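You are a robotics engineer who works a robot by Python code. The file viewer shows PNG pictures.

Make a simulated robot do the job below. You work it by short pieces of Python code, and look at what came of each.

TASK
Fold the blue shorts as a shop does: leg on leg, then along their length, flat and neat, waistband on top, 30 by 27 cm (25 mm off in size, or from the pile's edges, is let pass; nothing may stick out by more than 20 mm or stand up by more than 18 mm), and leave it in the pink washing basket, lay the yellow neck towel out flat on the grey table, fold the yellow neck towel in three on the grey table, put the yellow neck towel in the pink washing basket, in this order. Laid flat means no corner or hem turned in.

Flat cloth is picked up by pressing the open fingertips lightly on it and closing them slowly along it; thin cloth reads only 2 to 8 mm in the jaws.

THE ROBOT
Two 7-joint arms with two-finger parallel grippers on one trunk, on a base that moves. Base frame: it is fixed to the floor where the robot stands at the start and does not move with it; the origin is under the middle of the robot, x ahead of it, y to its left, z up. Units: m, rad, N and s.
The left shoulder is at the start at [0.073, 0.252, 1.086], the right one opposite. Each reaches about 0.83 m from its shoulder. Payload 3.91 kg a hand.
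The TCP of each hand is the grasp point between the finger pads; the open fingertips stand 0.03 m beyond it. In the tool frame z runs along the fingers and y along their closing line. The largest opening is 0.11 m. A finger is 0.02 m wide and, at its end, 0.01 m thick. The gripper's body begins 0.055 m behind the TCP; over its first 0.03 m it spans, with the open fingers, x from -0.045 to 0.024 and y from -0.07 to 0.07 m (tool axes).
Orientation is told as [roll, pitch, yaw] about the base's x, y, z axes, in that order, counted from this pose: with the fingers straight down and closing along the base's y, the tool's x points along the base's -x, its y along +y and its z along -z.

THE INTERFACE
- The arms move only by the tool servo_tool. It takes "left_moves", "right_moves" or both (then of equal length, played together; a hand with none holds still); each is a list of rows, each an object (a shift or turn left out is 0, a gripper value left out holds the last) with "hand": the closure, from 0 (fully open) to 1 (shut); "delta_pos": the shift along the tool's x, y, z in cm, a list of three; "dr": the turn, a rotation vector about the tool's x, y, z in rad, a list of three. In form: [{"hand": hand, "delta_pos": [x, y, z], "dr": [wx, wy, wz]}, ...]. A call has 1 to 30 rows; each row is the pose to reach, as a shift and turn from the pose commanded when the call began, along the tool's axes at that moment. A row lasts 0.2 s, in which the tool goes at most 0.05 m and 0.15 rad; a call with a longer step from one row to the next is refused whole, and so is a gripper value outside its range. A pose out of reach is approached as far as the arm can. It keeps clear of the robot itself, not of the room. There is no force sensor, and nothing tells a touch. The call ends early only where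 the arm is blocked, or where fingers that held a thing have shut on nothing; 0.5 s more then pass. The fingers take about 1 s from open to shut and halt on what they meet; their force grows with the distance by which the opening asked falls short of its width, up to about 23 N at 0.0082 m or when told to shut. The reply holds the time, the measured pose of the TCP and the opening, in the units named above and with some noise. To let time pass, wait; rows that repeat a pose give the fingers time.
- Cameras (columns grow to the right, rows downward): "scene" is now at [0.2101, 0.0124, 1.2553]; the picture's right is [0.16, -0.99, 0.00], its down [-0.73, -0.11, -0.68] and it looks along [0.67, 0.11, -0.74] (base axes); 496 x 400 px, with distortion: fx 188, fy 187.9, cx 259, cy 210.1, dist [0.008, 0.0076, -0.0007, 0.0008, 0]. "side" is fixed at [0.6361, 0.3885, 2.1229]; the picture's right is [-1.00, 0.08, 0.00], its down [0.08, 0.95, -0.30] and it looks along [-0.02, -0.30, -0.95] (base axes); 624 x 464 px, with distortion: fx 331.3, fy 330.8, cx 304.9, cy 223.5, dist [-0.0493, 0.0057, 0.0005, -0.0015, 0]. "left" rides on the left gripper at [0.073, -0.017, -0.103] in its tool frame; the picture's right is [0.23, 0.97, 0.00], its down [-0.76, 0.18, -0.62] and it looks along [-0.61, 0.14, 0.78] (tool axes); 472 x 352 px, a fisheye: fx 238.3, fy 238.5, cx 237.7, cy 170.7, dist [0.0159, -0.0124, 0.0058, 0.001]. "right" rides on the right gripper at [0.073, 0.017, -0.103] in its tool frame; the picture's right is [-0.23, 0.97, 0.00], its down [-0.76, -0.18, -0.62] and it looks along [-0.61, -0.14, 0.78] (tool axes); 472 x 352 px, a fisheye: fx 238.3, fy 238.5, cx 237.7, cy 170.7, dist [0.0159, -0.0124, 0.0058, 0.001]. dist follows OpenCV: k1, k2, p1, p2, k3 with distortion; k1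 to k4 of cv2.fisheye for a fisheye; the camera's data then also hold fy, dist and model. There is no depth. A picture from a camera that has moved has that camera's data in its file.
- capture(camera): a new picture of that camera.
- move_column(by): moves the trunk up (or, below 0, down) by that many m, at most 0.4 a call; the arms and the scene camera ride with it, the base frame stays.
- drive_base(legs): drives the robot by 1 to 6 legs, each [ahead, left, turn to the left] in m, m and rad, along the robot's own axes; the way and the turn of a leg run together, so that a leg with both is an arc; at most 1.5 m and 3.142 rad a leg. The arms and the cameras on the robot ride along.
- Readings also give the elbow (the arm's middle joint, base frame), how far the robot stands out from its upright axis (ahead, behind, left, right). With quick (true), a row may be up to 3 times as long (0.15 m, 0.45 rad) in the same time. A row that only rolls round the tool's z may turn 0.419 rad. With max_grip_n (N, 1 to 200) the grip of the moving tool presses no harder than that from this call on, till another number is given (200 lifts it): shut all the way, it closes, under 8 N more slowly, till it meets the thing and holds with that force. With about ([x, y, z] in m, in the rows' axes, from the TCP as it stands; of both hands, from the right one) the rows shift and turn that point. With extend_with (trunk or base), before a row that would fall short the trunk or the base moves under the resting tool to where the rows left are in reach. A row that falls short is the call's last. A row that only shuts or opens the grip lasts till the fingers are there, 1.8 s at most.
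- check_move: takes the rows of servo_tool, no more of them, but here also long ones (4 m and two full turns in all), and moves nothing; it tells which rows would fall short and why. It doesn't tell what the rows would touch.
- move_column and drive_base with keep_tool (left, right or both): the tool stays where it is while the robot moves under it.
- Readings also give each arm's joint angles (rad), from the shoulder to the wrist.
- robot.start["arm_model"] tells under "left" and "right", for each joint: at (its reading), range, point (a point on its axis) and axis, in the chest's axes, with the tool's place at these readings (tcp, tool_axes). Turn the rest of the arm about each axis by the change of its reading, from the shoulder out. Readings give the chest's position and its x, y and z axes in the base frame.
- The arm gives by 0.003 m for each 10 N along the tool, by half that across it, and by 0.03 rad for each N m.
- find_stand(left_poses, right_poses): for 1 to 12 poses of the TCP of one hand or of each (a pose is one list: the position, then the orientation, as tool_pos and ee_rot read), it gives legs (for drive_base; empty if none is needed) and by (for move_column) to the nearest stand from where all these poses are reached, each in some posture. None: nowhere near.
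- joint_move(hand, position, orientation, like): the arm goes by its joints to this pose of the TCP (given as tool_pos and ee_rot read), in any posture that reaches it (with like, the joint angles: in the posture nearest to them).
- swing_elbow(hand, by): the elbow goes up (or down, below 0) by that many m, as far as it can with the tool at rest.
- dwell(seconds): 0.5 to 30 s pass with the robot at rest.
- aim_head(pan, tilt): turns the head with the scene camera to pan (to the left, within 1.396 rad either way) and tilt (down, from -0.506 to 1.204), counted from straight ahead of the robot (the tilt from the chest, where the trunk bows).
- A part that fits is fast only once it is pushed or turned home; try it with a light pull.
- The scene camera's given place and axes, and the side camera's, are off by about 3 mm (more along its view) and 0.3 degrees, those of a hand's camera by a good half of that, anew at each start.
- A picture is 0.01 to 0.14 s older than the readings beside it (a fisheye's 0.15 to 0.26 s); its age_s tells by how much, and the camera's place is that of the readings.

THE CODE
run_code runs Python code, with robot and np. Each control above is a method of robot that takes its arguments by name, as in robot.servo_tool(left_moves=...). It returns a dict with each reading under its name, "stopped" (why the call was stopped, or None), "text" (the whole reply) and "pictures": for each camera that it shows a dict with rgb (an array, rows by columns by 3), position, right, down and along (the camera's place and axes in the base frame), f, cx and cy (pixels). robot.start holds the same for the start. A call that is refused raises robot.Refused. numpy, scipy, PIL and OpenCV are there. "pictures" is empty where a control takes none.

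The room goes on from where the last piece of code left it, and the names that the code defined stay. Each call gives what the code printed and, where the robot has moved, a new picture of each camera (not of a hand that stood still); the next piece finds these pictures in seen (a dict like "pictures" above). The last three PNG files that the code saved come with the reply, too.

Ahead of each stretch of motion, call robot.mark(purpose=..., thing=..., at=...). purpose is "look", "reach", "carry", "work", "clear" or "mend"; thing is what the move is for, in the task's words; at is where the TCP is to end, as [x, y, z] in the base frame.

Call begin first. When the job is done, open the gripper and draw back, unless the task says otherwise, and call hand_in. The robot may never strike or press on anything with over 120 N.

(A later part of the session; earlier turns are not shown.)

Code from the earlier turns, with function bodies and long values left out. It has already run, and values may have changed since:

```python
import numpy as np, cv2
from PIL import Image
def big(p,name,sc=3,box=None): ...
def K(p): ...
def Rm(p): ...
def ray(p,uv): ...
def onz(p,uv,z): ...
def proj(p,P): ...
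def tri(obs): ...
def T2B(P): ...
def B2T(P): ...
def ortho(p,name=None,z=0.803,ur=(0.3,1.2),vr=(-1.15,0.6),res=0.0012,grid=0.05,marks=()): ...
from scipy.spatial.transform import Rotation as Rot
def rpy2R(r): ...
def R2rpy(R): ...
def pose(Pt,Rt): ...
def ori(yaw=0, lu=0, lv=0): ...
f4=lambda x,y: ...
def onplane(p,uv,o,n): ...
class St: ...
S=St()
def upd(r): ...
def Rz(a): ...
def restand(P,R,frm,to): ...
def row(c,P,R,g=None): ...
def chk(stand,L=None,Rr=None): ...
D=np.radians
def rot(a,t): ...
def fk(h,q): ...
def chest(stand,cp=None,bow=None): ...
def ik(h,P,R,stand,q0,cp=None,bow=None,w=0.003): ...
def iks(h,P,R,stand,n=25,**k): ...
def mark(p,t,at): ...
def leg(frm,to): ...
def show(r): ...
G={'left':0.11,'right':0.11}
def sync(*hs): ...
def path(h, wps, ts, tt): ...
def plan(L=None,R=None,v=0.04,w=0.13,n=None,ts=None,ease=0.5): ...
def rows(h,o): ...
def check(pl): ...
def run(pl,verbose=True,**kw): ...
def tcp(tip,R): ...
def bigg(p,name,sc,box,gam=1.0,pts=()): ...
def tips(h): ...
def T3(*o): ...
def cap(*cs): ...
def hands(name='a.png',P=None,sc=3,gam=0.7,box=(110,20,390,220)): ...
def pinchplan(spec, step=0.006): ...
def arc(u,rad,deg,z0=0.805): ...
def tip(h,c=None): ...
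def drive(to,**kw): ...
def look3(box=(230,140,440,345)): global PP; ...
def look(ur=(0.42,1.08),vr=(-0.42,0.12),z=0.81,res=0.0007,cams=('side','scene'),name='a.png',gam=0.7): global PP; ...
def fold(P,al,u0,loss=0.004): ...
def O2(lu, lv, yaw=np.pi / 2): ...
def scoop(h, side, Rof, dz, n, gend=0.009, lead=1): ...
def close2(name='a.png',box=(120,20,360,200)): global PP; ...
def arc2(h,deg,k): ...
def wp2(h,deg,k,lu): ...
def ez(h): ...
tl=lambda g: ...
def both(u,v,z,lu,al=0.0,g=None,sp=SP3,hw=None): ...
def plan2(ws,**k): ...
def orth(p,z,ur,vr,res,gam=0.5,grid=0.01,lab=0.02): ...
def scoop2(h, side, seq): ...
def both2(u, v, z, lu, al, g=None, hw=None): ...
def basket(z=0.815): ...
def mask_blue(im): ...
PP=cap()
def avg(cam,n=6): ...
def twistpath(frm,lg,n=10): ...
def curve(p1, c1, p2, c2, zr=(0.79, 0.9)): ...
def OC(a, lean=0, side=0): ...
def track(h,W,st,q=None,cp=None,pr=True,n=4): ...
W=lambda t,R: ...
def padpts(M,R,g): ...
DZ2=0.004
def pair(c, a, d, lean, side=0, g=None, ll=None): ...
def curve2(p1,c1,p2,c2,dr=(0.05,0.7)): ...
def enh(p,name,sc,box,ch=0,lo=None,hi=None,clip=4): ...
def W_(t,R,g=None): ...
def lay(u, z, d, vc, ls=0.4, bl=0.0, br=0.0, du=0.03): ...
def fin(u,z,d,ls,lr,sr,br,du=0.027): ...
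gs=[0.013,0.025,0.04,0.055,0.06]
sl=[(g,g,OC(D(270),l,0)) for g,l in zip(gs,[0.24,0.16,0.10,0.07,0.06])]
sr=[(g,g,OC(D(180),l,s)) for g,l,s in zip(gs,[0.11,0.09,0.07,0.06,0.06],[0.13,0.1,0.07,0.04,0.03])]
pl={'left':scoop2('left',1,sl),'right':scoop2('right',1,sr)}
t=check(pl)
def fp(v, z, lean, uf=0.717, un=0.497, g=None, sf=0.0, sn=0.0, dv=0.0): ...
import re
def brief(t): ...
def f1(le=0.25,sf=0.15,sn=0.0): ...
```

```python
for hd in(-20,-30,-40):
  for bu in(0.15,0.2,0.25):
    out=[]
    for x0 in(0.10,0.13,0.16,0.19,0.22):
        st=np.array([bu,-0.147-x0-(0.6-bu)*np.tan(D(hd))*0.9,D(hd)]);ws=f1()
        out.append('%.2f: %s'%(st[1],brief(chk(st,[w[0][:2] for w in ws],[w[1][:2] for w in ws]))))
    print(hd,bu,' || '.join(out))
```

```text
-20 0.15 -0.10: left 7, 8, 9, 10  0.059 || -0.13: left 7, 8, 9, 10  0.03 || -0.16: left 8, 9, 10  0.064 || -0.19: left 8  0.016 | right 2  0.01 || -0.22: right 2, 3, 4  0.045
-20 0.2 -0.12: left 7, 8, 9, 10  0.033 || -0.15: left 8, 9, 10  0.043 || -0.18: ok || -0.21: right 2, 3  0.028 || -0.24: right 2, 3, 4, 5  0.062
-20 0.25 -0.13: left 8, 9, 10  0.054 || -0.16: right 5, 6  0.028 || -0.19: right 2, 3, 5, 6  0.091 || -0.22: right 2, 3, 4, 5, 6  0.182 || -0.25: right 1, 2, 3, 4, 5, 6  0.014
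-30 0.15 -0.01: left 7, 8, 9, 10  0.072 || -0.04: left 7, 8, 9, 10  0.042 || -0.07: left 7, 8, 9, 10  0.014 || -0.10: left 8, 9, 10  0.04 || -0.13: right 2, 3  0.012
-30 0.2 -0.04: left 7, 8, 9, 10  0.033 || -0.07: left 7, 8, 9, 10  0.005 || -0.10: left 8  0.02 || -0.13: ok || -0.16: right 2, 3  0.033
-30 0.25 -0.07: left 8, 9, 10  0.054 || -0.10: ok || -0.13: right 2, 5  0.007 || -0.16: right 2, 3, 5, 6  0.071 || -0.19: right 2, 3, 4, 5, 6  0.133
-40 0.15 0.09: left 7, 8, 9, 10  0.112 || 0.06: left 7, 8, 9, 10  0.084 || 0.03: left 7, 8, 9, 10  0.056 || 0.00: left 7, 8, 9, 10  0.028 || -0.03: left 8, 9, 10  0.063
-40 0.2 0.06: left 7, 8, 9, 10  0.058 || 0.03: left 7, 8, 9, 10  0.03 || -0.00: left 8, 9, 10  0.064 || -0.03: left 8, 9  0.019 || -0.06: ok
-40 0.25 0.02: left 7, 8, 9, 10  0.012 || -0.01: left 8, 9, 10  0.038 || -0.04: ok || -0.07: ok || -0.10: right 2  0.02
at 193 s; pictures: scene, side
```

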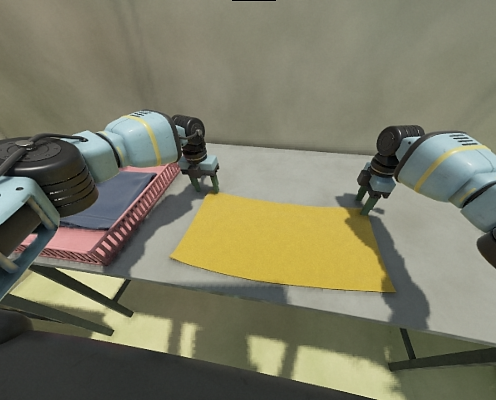

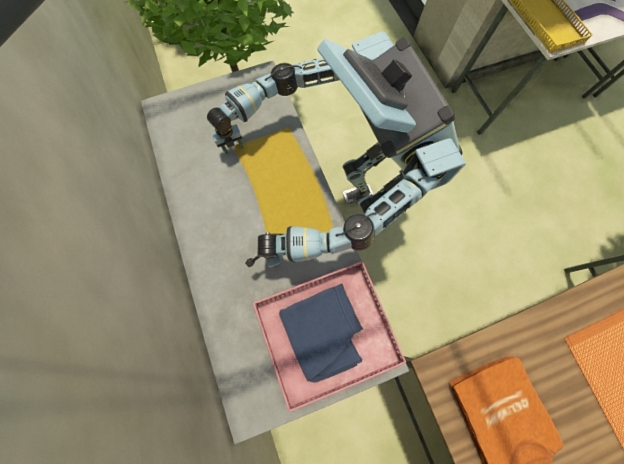

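```python
def f2(le=0.25,sf=0.15,sn=0.0):
    return [fp(-0.5,0.90,0,sf=0.1),fp(-0.635,0.83,0,sf=0.15),fp(-0.635,0.80,0,sf=0.15),fp(-0.617,0.80,0,sf=0.15),fp(-0.56,0.89,0,sf=0.15),fp(-0.47,0.92,-0.1,sf=0.1),fp(-0.38,0.87,-le,sf=0.1),fp(-0.345,0.82,-le,sf=0.1),fp(-0.32,0.82,-0.05,sf=0.1),fp(-0.305,0.85,0,sf=0.1),fp(-0.305,0.80,0,sf=0.1)]
for hd,bu in((-35,0.225),(-42,0.23)):
    for v in np.arange(-0.13,-0.02,0.015):
        ws=f1();a=brief(chk([bu,v,D(hd)],[w[0][:2] for w in ws],[w[1][:2] for w in ws]))
        ws=f2();b=brief(chk([bu,v-0.18,D(hd)],[w[0][:2] for w in ws],[w[1][:2] for w in ws]))
        print(hd,bu,round(v,3),a,'   ||   ',round(v-0.18,3),b)
```

```text
-35 0.225 -0.13 right 2, 3  0.023    ||    -0.31 right 7, 8, 9, 10, 11  0.012
-35 0.225 -0.115 ok    ||    -0.295 right 8, 9, 10  0.039
-35 0.225 -0.1 ok    ||    -0.28 ok
-35 0.225 -0.085 ok    ||    -0.265 ok
-35 0.225 -0.07 ok    ||    -0.25 ok
-35 0.225 -0.055 left 8, 9  0.029    ||    -0.235 ok
-35 0.225 -0.04 left 8, 9, 10  0.054    ||    -0.22 ok
-35 0.225 -0.025 left 7, 8, 9, 10  0.009    ||    -0.205 left 2, 3  0.02
-42 0.23 -0.13 right 2, 3, 4, 5  0.064    ||    -0.31 right 7, 8, 9, 10, 11  0.048
-42 0.23 -0.115 right 2, 3, 4  0.046    ||    -0.295 right 7, 8, 9, 10, 11  0.036
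-42 0.23 -0.1 right 2, 3  0.029    ||    -0.28 right 7, 8, 9, 10, 11  0.022
-42 0.23 -0.085 right 2  0.012    ||    -0.265 right 8, 9, 10  0.05
-42 0.23 -0.07 ok    ||    -0.25 right 8  0.01
-42 0.23 -0.055 ok    ||    -0.235 ok
-42 0.23 -0.04 ok    ||    -0.22 ok
-42 0.23 -0.025 ok    ||    -0.205 ok
at 193 s; pictures: scene, side
```

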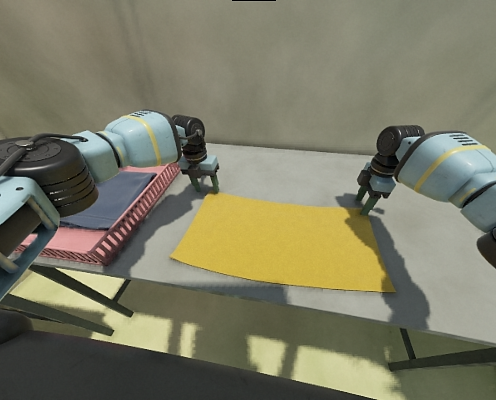

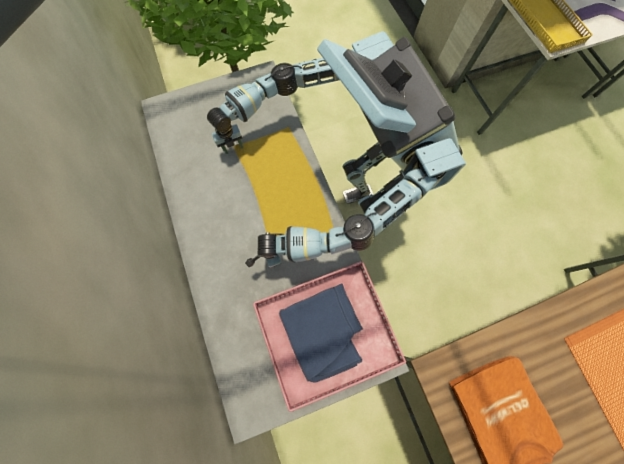

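```python
ST1=np.array([0.225,-0.092,D(-35)])
pre=fp(-0.128,0.885,0,sf=0.05,g=0.046)
tgt=[restand(w[0],w[1],ST1,S.base) for w in pre];print([t[0].round(3) for t in tgt])
L=[W_([0.74,-0.108,0.845],OC(D(270),0.05),0.058),W_([0.71,-0.112,0.90],OC(D(274),0.03),0.055)]
R_=[W_([0.744,-0.64,0.84],OC(D(180),0.05,0.02),0.058),W_([0.71,-0.615,0.90],OC(D(174),0.03,0.0),0.055)]
pl=plan(L=L,R=R_,v=0.03);t=check(pl);print(t,len(pl['left']))
if 'short' not in t:
    mark('clear','yellow neck towel',R_[-1][0])
    run(pl)
    C0={c:avg(c,4) for c in('left','right','scene','side')};PP=C0
    ims=[]
    for c in('side','scene'):
        ortho(C0[c],'a.png',z=0.804,ur=(0.38,0.82),vr=(-0.76,-0.04),res=0.0009);ims.append(np.array(Image.open('a.png')))
    Image.fromarray(np.hstack(ims)).save('a.png')
    hands('b.png',C0,sc=3,box=(110,0,380,200))
```

```text
[array([ 0.48 , -0.133,  0.919]), array([ 0.304, -0.263,  0.911])]
every row is in reach 4
t 194.5 rows 4 chest z 1.0953
  left [ 0.7094 -0.1107  0.9298] err mm [-0.5  0.4 -0.2] rot err [ 0.    -0.004 -0.002] w 0.0566 q [2.276, 0.562, -1.789, 1.091, -1.363, 1.506, 0.567]
  right [ 0.7102 -0.6154  0.9296] err mm [-0.7 -0.3 -0.4] rot err [-0.002 -0.004 -0.   ] w 0.0543 q [2.077, 0.466, -1.388, 1.072, 1.48, -1.726, -0.86]
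at 195 s; pictures: scene, right, left, side, a.png, b.png
```

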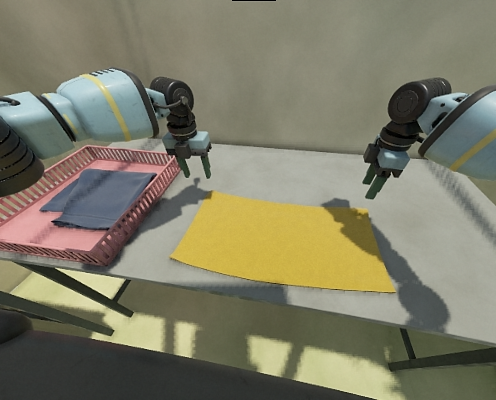

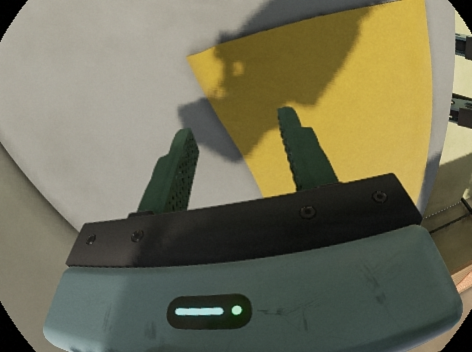

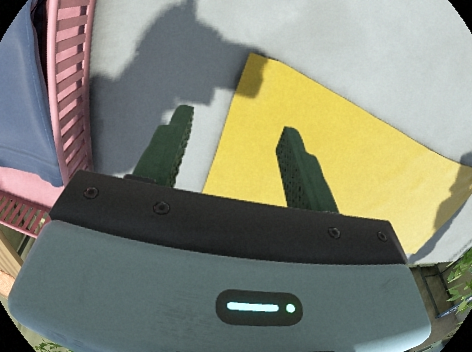

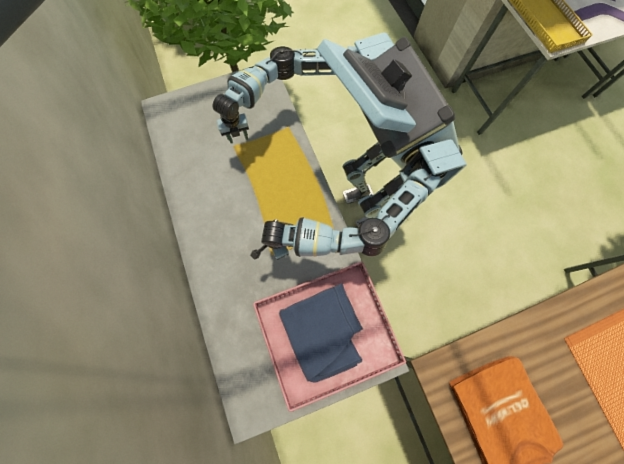

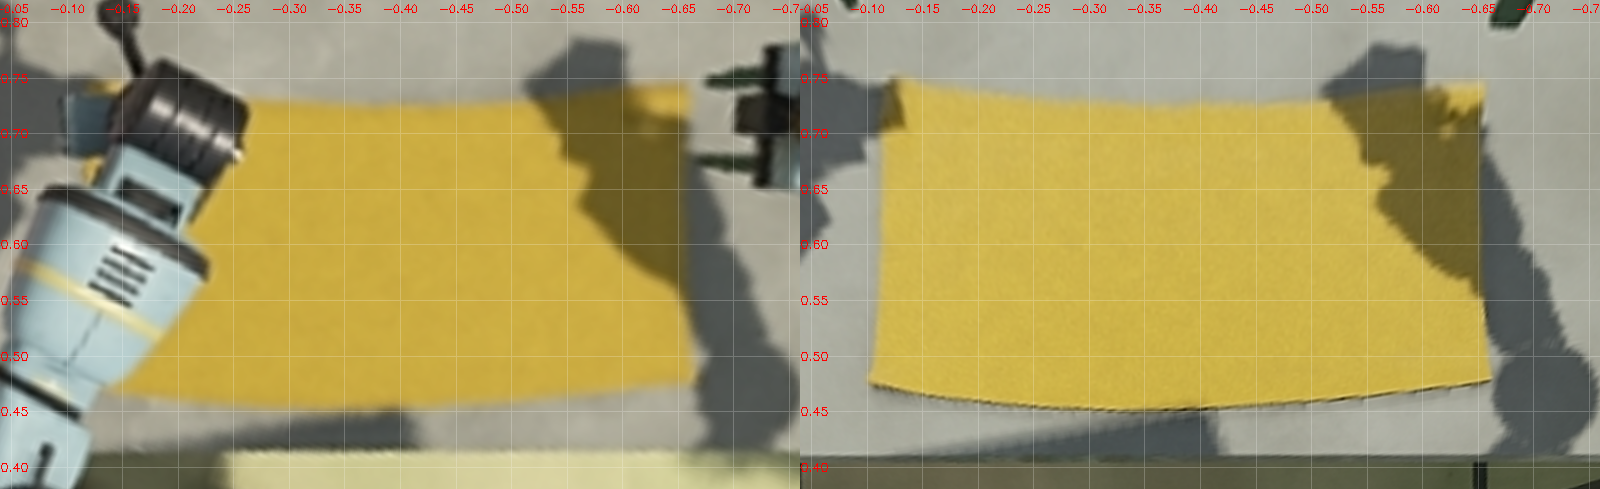

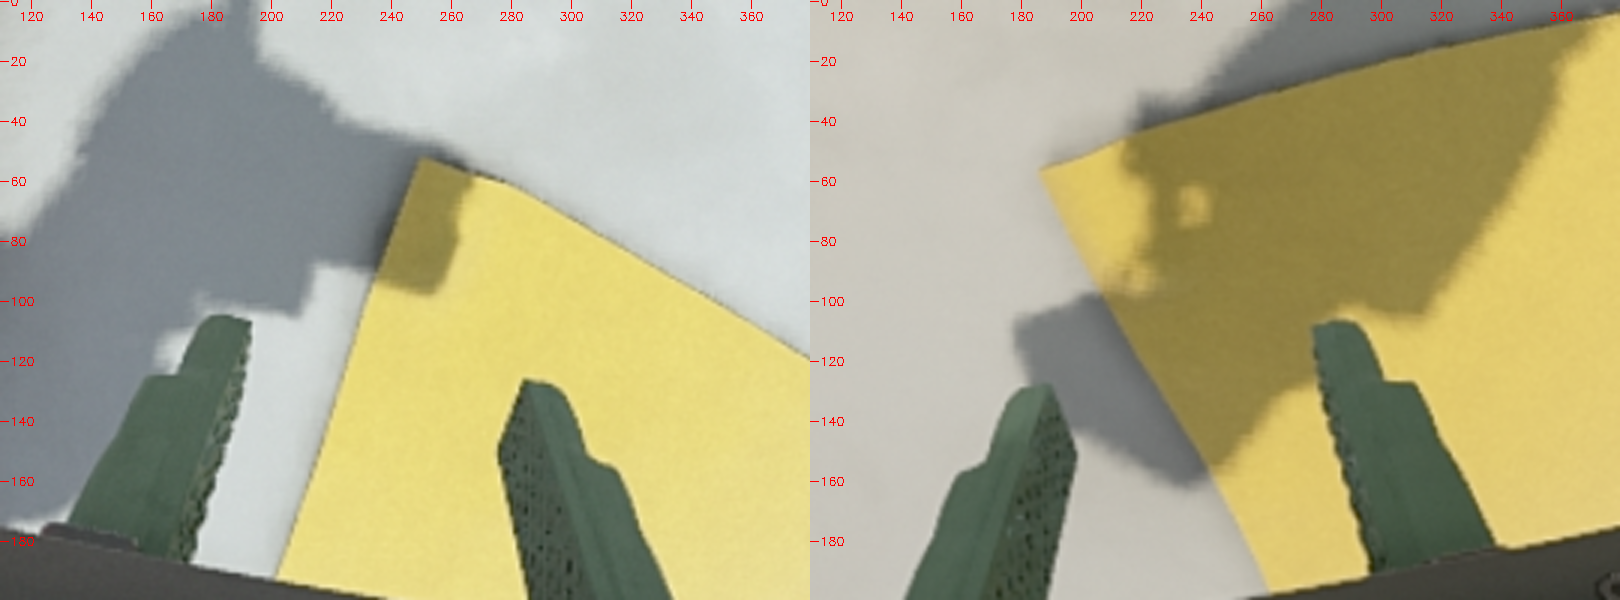

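```python
def ymask(p,z,ur,vr,res=0.001):
    raw=ortho(p,None,z=z,ur=ur,vr=vr,res=res,grid=0).astype(float)
    s=(raw[...,0]-raw[...,2])/(raw.sum(2)+20)
    m=(s>0.15).astype(np.uint8);n,lab,stt,_=cv2.connectedComponentsWithStats(m);k=1+np.argmax(stt[1:,4]);return lab==k
def outline(p,z=0.804,ur=(0.40,0.9),vr=(-0.78,-0.02),res=0.001,vs=None,us=None):
    m=ymask(p,z,ur,vr,res)
    for v in (vs if vs is not None else np.arange(-0.125,-0.66,-0.05)):
        c=np.nonzero(m[:,int(round((vr[1]-v)/res))])[0]
        if len(c): print('  v %.3f: u %.3f-%.3f'%(v,ur[1]-c.max()*res,ur[1]-c.min()*res))
    for u in (us if us is not None else np.arange(0.485,0.74,0.04)):
        c=np.nonzero(m[int(round((ur[1]-u)/res))])[0]
        if len(c): print('  u %.3f: v %.3f..%.3f'%(u,vr[1]-c.min()*res,vr[1]-c.max()*res))
    print('  area',m.sum()*res*res)
outline(C0['scene'])
L=[(tgt[0][0],tgt[0][1],0.046)];R_=[(tgt[1][0],tgt[1][1],0.046)]
pl=plan(L=L,R=R_,v=0.04);t=check(pl);print(t,len(pl['left']))
track('left',[S.left]+[w[:2] for w in L],S.base);track('right',[S.right]+[w[:2] for w in R_],S.base,n=10)
l1=leg(S.base,ST1);print(l1)
for s in twistpath(S.base,l1,5): print(s.round(3),restand(tgt[0][0],np.eye(3),S.base,s)[0].round(3),restand(tgt[1][0],np.eye(3),S.base,s)[0].round(3))
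```

```text
v -0.125: u 0.470-0.747
  v -0.175: u 0.461-0.739
  v -0.225: u 0.456-0.733
  v -0.275: u 0.453-0.727
  v -0.325: u 0.450-0.726
  v -0.375: u 0.451-0.723
  v -0.425: u 0.453-0.725
  v -0.475: u 0.457-0.726
  v -0.525: u 0.461-0.730
  v -0.575: u 0.466-0.735
  v -0.625: u 0.472-0.740
  u 0.485: v -0.104..-0.661
  u 0.525: v -0.110..-0.656
  u 0.565: v -0.112..-0.652
  u 0.605: v -0.114..-0.651
  u 0.645: v -0.115..-0.649
  u 0.685: v -0.115..-0.650
  u 0.725: v -0.118..-0.653
  area 0.14803900000000003
right hand would fall short: row 14 (row 14: the arm would meet the robot's body; short by 0.009 m and 0.017 rad; the last pose is in reach with the trunk moved by 0.05 m; with extend_with the robot looks for a place from which the rows are in reach) 14
l [ 0.71 -0.11  0.93] [ 2.27  0.55 -1.79  1.07 -1.36  1.5   0.56] e 0.0 m 0.5 elb [0.42 0.02 1.13] wr [ 0.71 -0.1   1.12]
l [ 0.48 -0.13  0.92] [ 2.42  1.   -1.85  2.2  -1.5   1.47  1.79] e 0.0 m 0.31 elb [0.32 0.13 1.14] wr [ 0.47 -0.14  1.11]
r [ 0.71 -0.62  0.93] [ 2.08  0.46 -1.39  1.05  1.48 -1.72 -0.88] e 0.0 m 0.28 elb [ 0.44 -0.76  1.08] wr [ 0.72 -0.62  1.12]
r [ 0.3  -0.26  0.91] [ 1.99 -0.23 -1.46  1.93  1.51 -1.74  1.54] e 0.0 m 0.17 elb [ 0.45 -0.53  1.05] wr [ 0.3  -0.26  1.1 ]
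[0.07180807227423398, 0.3371223235866137, -0.6178652381980153]
[ 0.059 -0.388  0.007] [ 0.48  -0.133  0.919] [ 0.304 -0.263  0.911]
[ 0.077 -0.321 -0.117] [ 0.526 -0.12   0.919] [ 0.335 -0.227  0.911]
[ 0.103 -0.258 -0.24 ] [ 0.573 -0.113  0.919] [ 0.371 -0.196  0.911]
[ 0.137 -0.197 -0.364] [ 0.621 -0.112  0.919] [ 0.41  -0.17   0.911]
[ 0.178 -0.142 -0.487] [ 0.669 -0.117  0.919] [ 0.452 -0.148  0.911]
[ 0.225 -0.092 -0.611] [ 0.716 -0.128  0.919] [ 0.497 -0.132  0.911]
at 195 s; pictures: scene, side
```

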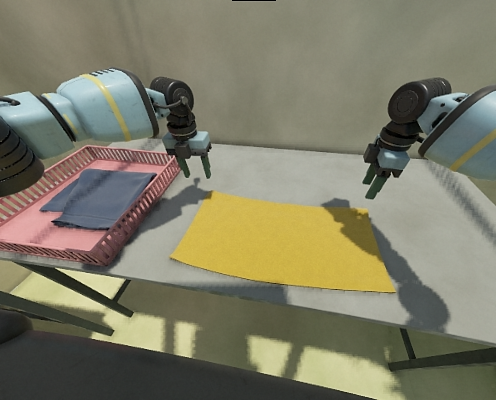

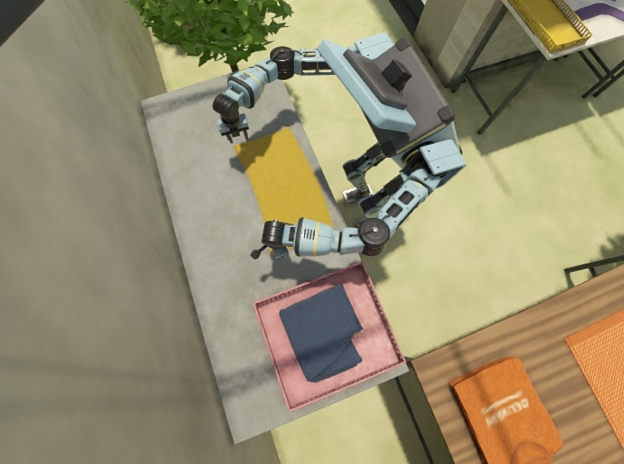

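```python
def dense(ws,n=3):
    out=[ws[0]]
    for a,b in zip(ws[:-1],ws[1:]):
        for s in np.arange(1,n+1)/n:
            out.append(tuple((a[i][0]+(b[i][0]-a[i][0])*s,a[i][1]@Rot.from_rotvec(Rot.from_matrix(a[i][1].T@b[i][1]).as_rotvec()*s).as_matrix(),None) for i in(0,1)))
    return out
def g1(le=0.25,sf=0.12,sn=-0.08):
    k=dict(sn=sn)
    return [fp(-0.30,0.90,0,sf=0.05,**k),fp(-0.135,0.87,0,sf=0.03,un=0.5,uf=0.72,**k),fp(-0.128,0.80,0,sf=0.03,un=0.5,uf=0.72,**k),fp(-0.147,0.80,0,sf=0.03,un=0.5,uf=0.72,**k),fp(-0.2,0.88,0.1,sf=0.05,un=0.49,uf=0.71,**k),fp(-0.3,0.91,0.2,sf=0.08,un=0.483,uf=0.703,**k),fp(-0.39,0.86,le,sf=sf,un=0.48,uf=0.70),fp(-0.43,0.81,le,sf=sf,un=0.48,uf=0.70),fp(-0.455,0.81,0.05,sf=sf,un=0.48,uf=0.70),fp(-0.455,0.87,0.05,sf=sf,un=0.48,uf=0.70)]
for hd,bu,v0 in((-30,0.19,-0.13),(-35,0.19,-0.10),(-35,0.205,-0.10),(-42,0.205,-0.06)):
    out=[]
    for v in v0+np.array([-0.03,-0.015,0,0.015,0.03]):
        ws=dense(g1());out.append('%.3f: %s'%(v,brief(chk([bu,v,D(hd)],[w[0][:2] for w in ws],[w[1][:2] for w in ws]))))
    print(hd,bu,' || '.join(out))
```

```text
-30 0.19 -0.160: right 4, 5, 6, 7, 8, 9, 10  0.037 || -0.145: right 4, 5, 6, 7, 8  0.019 || -0.130: ok || -0.115: ok || -0.100: left 22, 23  0.024
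-35 0.19 -0.130: right 4, 5, 6, 7, 8, 9, 10  0.036 || -0.115: right 4, 5, 6, 7, 8  0.019 || -0.100: ok || -0.085: ok || -0.070: left 22, 23  0.018
-35 0.205 -0.130: right 4, 5, 6, 7, 8, 9  0.031 || -0.115: right 4, 5, 6, 7  0.016 || -0.100: ok || -0.085: ok || -0.070: left 22  0.011
-42 0.205 -0.090: right 4, 5, 6, 7, 8, 9  0.033 || -0.075: right 4, 5, 6, 7  0.016 || -0.060: ok || -0.045: ok || -0.030: left 22  0.006
at 195 s; pictures: scene, side
```

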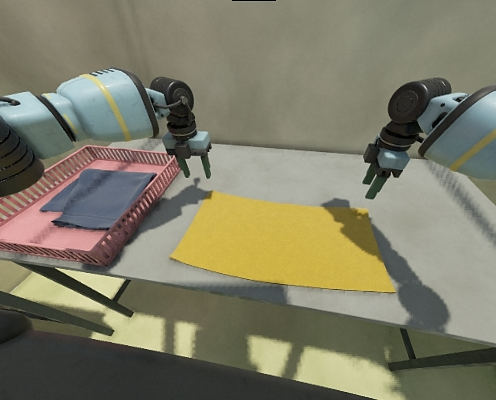

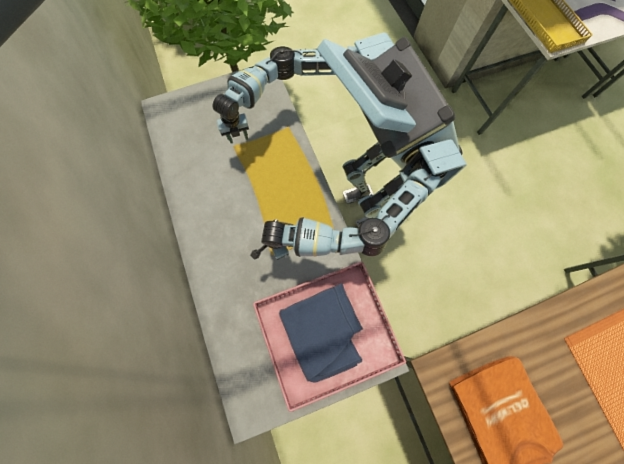

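```python
ST1=np.array([0.21,-0.082,D(-35)])
pre=fp(-0.145,0.88,0,uf=0.72,un=0.503,sf=0.03,sn=-0.05,g=0.046)
tgt=[restand(w[0],w[1],ST1,S.base) for w in pre];print([t[0].round(3) for t in tgt])
pl=plan(L=[(tgt[0][0],tgt[0][1],0.046)],R=[(tgt[1][0],tgt[1][1],0.046)],v=0.04);t=check(pl);print(t,len(pl['left']))
if 'short' not in t:
    mark('reach','yellow neck towel',fp(-0.128,0.80,0,un=0.5)[1][0])
    r=run(pl)
    if not r['stopped']:
        r=drive(ST1)
        C1={c:avg(c,3) for c in('left','right','scene','side')}
        hands('b.png',C1,sc=3,box=(110,0,380,200))
```

```text
[array([ 0.51 , -0.144,  0.914]), array([ 0.338, -0.272,  0.906])]
every row is in reach 13
t 197.6 rows 13 chest z 1.0947
  left [ 0.5099 -0.1438  0.914 ] err mm [-0.4  0.4  0. ] rot err [-0.002 -0.003 -0.002] w 0.0476 q [2.431, 0.93, -1.897, 2.091, -1.468, 1.422, 1.731]
  right [ 0.3377 -0.2719  0.9061] err mm [-0.  -0.1  0.1] rot err [-0.002 -0.003  0.001] w 0.0454 q [2.065, -0.176, -1.51, 1.861, 1.597, -1.662, 1.428]
t 201.1 stopped None base [ 0.2048 -0.0887 -0.588 ] chest [0.2765, -0.0455, 1.0949]
  left [ 0.717  -0.1354  0.9144] rpy [ 3.000e-03  3.100e-02 -3.119e+00] w 0.0476 q [2.431, 0.93, -1.897, 2.091, -1.466, 1.422, 1.73]
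  right [ 0.5025 -0.1454  0.906 ] rpy [-0.002  0.049  0.029] w 0.0454 q [2.063, -0.175, -1.508, 1.861, 1.597, -1.66, 1.424]
[]
at 201 s; pictures: scene, right, left, side, b.png
```

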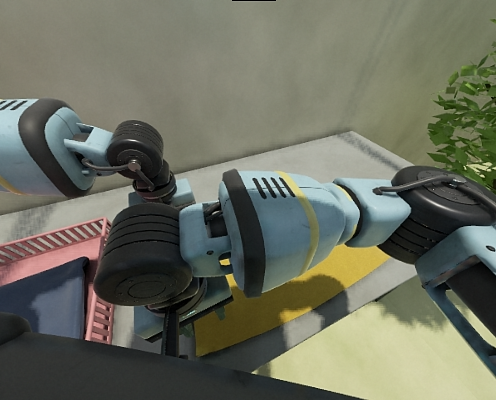

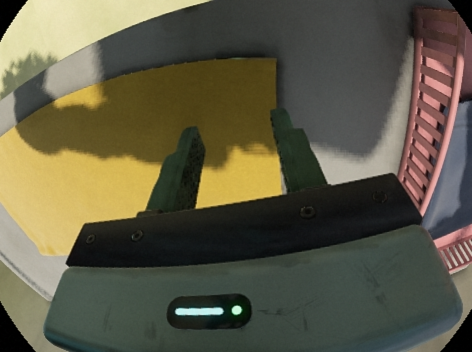

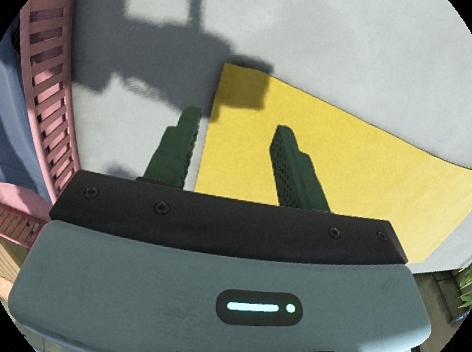

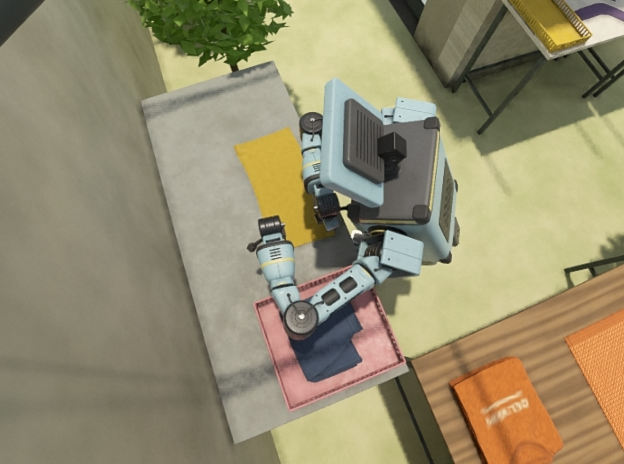

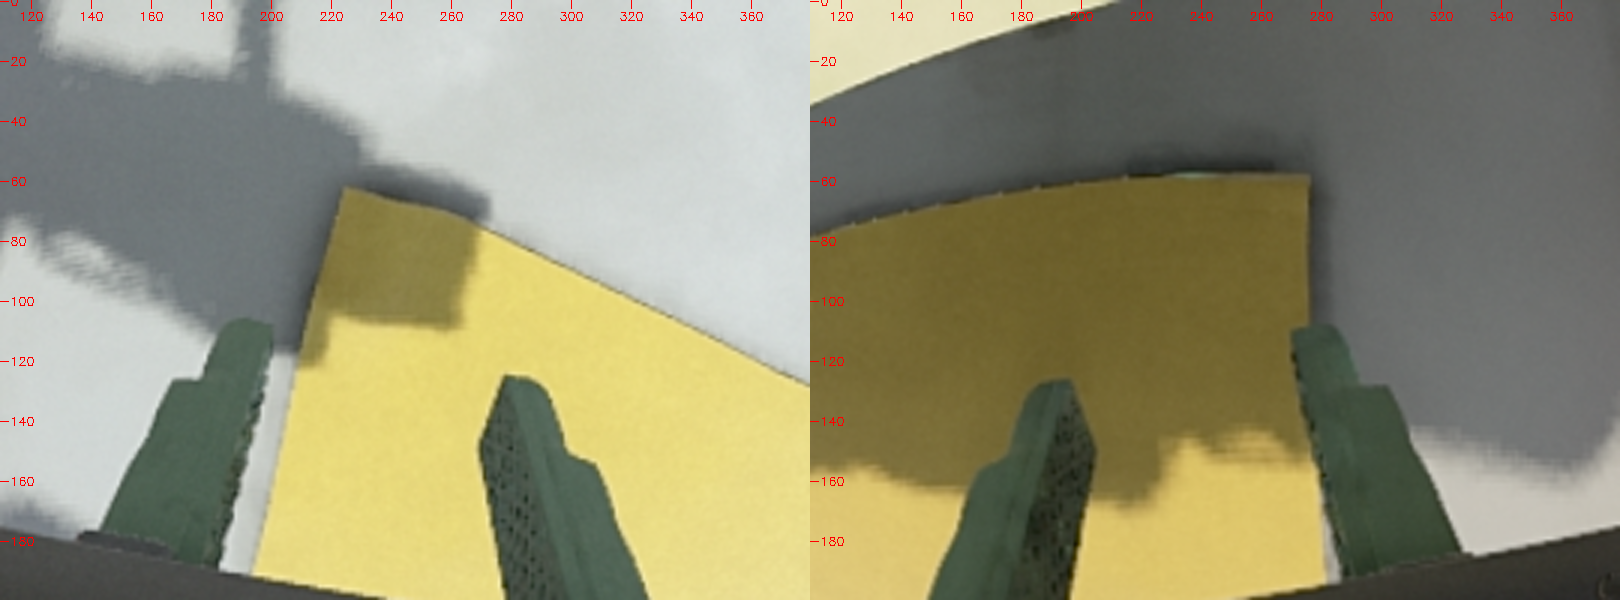

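```python
def edges(p,z,vs,us,ur=(0.40,0.85),vr=(-0.75,-0.03),res=0.0005):
    raw=ortho(p,None,z=z,ur=ur,vr=vr,res=res,grid=0).astype(float)
    s=(raw[...,0]-raw[...,2])/(raw.sum(2)+20);m=cv2.morphologyEx((s>0.16).astype(np.uint8),cv2.MORPH_OPEN,np.ones((5,5),np.uint8))
    n,lab,stt,_=cv2.connectedComponentsWithStats(m);m=lab==1+np.argmax(stt[1:,4])
    for v in vs:
        c=np.nonzero(m[:,int(round((vr[1]-v)/res))])[0]
        if len(c): print('  v %.3f: u %.4f-%.4f'%(v,ur[1]-c.max()*res,ur[1]-c.min()*res))
    for u in us:
        c=np.nonzero(m[int(round((ur[1]-u)/res))])[0]
        if len(c): print('  u %.3f: v %.4f..%.4f'%(u,vr[1]-c.min()*res,vr[1]-c.max()*res))
print('left');edges(C1['left'],0.806,[-0.125,-0.15,-0.2,-0.25,-0.3,-0.4,-0.47],[0.735,0.72,0.70,0.68])
print('right');edges(C1['right'],0.80,[-0.115,-0.15,-0.2,-0.25,-0.3,-0.4,-0.47],[0.485,0.5,0.52,0.54])
print(B2T(onz(C1['left'],[(224,61.5)],0.806)),B2T(onz(C1['right'],[(275.5,58)],0.80)))
ws=dense(g1());print(brief(chk(S.base,[w[0][:2] for w in ws[2:]],[w[1][:2] for w in ws[2:]])))
```

```text
left
  v -0.125: u 0.5865-0.7430
  v -0.150: u 0.5870-0.7430
  v -0.200: u 0.5905-0.7365
  v -0.250: u 0.6485-0.7310
  v -0.300: u 0.5985-0.7270
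  v -0.400: u 0.5995-0.7210
  u 0.735: v -0.1175..-0.2100
  u 0.720: v -0.1165..-0.4360
  u 0.700: v -0.1160..-0.4565
  u 0.680: v -0.1165..-0.4570
right
  v -0.115: u 0.4715-0.5195
  v -0.150: u 0.4645-0.6330
  v -0.200: u 0.4590-0.6350
  v -0.250: u 0.4545-0.5680
  v -0.300: u 0.4505-0.6280
  v -0.400: u 0.4515-0.6430
  v -0.470: u 0.4560-0.6725
  u 0.485: v -0.1095..-0.5370
  u 0.500: v -0.1115..-0.5565
  u 0.520: v -0.1155..-0.5835
  u 0.540: v -0.1210..-0.6100
[[ 0.74445429 -0.11687031  0.806     ]] [[ 0.47239265 -0.10791184  0.8       ]]
ok
at 201 s; pictures: scene, side
```

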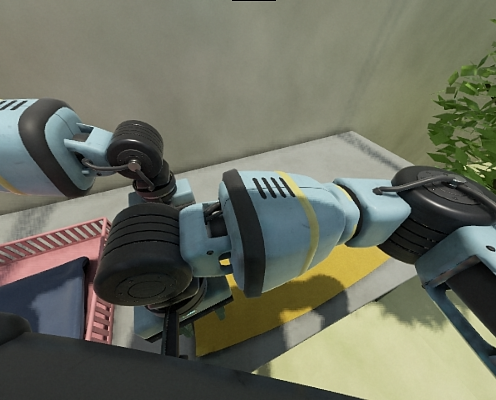

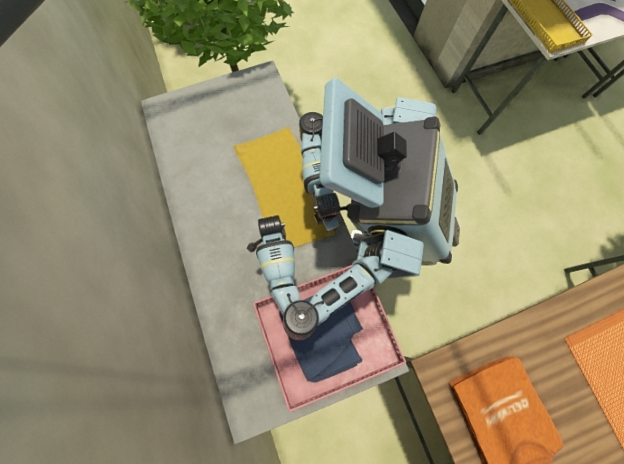

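```python
def FR(lean,sf=0.0,sn=0.0): return OC(D(270),-lean,-sf),OC(D(90),lean,sn)
Rl,Rr_=FR(-0.035,0.02,-0.04)
ML=np.array([0.720,-0.1305,0.804]);MR=np.array([0.497,-0.125,0.7955])
pl=plan(L=[W_(ML+[0,0,0.015],Rl,0.042),W_(ML,Rl,0.042)],R=[W_(MR+[0,0,0.015],Rr_,0.042),W_(MR,Rr_,0.042)],v=0.02,ts=[0.65,1]);t=check(pl);print(t,len(pl['left']))
if 'short' not in t:
    run(pl)
    C2=cap('left','right');hands('b.png',C2,sc=4,box=(150,60,330,200))
```

```text
every row is in reach 6
t 202.6 rows 6 chest z 1.0947
  left [ 0.7195 -0.1288  0.8362] err mm [0.1 0.6 2.2] rot err [-0.003 -0.004 -0.001] w 0.0414 q [2.3, 0.946, -1.995, 2.089, -1.637, 1.25, 1.717]
  right [ 0.4986 -0.1229  0.8286] err mm [0.4 1.  3.1] rot err [0.    0.    0.002] w 0.0426 q [1.965, -0.248, -1.684, 1.806, 1.454, -1.566, 1.478]
at 203 s; pictures: scene, right, left, side, b.png
```

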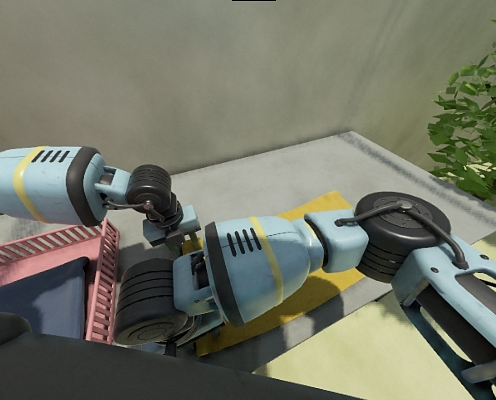

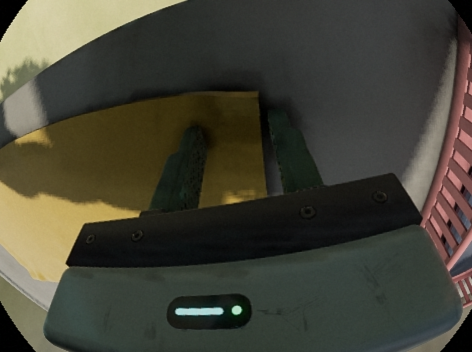

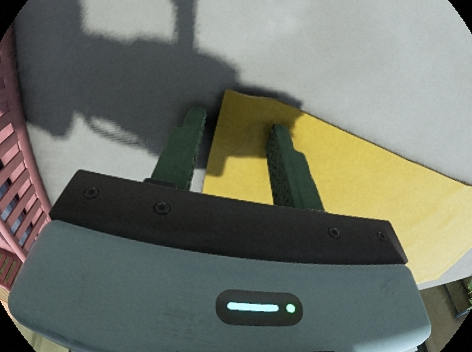

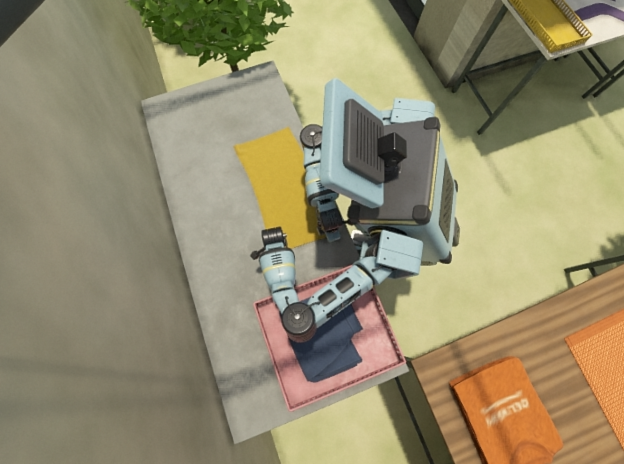

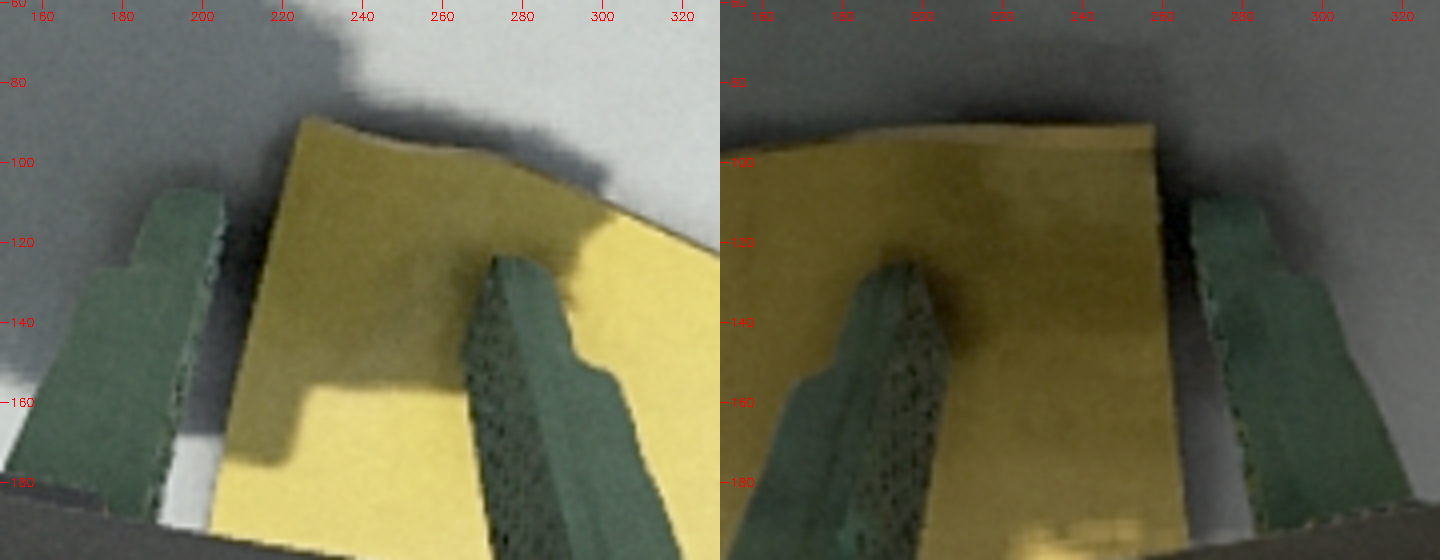

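```python
ln=lambda g:-min(0.12,0.0026/g)
pl={'left':scoop('left',1,lambda g:FR(ln(g),0.02,-0.04)[0],-0.0003,6,gend=0.005,lead=0),'right':scoop('right',-1,lambda g:FR(ln(g),0.02,-0.04)[1],0.0003,6,gend=0.005,lead=0)}
t=check(pl);print(t)
if 'short' not in t:
    run(pl);print(tip('left'),tip('right'))
    C3=cap('left','right');hands('b.png',C3,sc=4,box=(150,60,330,200),gam=0.6)
```

```text
every row is in reach
t 204.5 rows 9 chest z 1.0944
  left [ 0.7193 -0.144   0.8361] err mm [-0.1  1.4  2.2] rot err [-0.002 -0.003 -0.001] w 0.0062 q [2.276, 0.955, -1.967, 2.091, -1.658, 1.18, 1.723]
  right [ 0.4985 -0.1374  0.8285] err mm [0.3 2.6 2.5] rot err [ 0.003 -0.005  0.003] w 0.0069 q [1.991, -0.253, -1.703, 1.808, 1.461, -1.616, 1.489]
[ 0.71999719 -0.14763467  0.80633086] [ 0.49742362 -0.14085611  0.79872335]
at 205 s; pictures: scene, right, left, side, b.png
```

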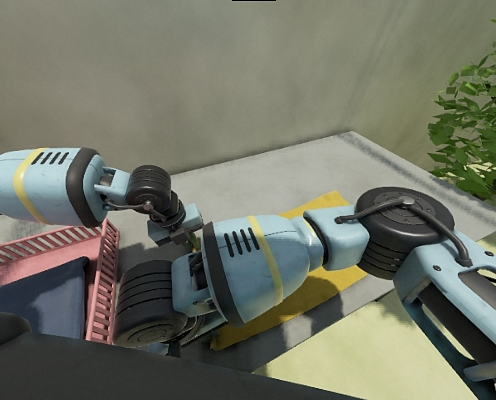

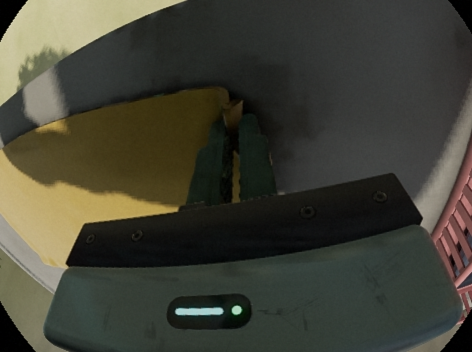

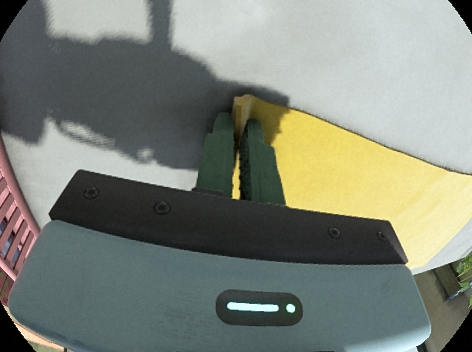

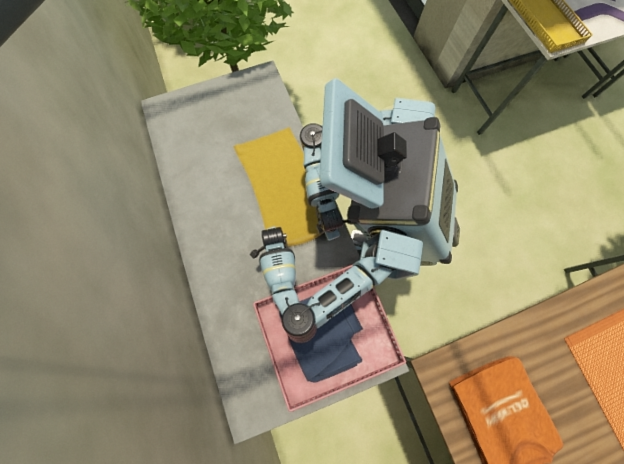

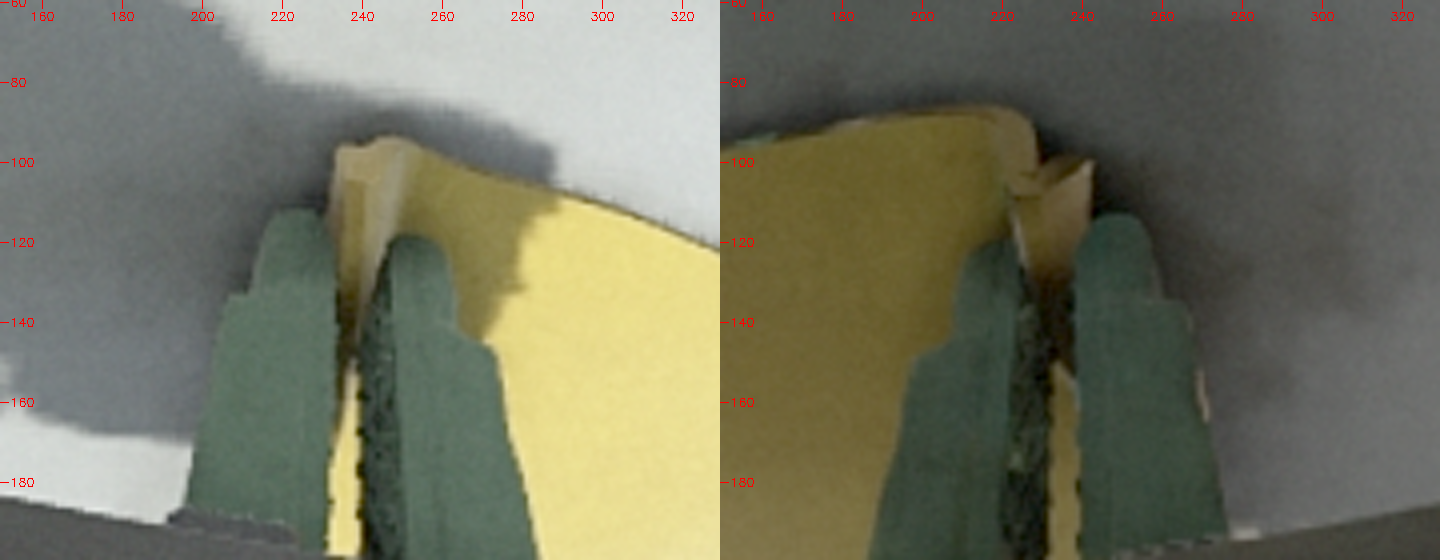

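```python
def fq(v,z,lean,uf,un,sf=0.05,sn=-0.04,dv=0.0,g=None):
    Rl,Rr_=FR(lean,sf,sn);return W_([uf,v+dv,z+DZ2],Rl,g),W_([un,v-dv-0.003,z-DZ2],Rr_,g)
ws=[fq(-0.155,0.828,-0.08,0.718,0.498,0.03,dv=-0.004),fq(-0.215,0.882,0.05,0.712,0.492,0.05,dv=-0.003),fq(-0.30,0.905,0.2,0.704,0.485,0.08,dv=-0.001),fq(-0.37,0.872,0.27,0.70,0.481,0.1,-0.02),fq(-0.41,0.838,0.27,0.699,0.480,0.12,0),fq(-0.426,0.816,0.22,0.699,0.480,0.12,0)]
pl=plan2(ws,v=0.025);t=check(pl);print(t,len(pl['left']))
if 'short' not in t:
    mark('work','yellow neck towel',ws[-1][1][0])
    run(pl)
    look(ur=(0.40,0.80),vr=(-0.72,-0.2),z=0.81,res=0.0007)
    hands('b.png',PP,sc=2,box=(0,0,472,260))
```

```text
every row is in reach 16
t 208.1 rows 16 chest z 1.0949
  left [ 0.6962 -0.4321  0.8488] err mm [ 0.8  0.4 -0.3] rot err [-0.004 -0.002 -0.001] w 0.0046 q [2.154, -0.194, -1.92, 0.764, -1.414, 1.567, 1.504]
  right [ 0.4808 -0.4354  0.8409] err mm [ 0.8  0.2 -0.4] rot err [-0.002 -0.002  0.001] w 0.0046 q [1.817, 0.754, -1.412, 2.059, 1.531, -1.491, 0.695]
at 208 s; pictures: scene, right, left, side, a.png, b.png
```

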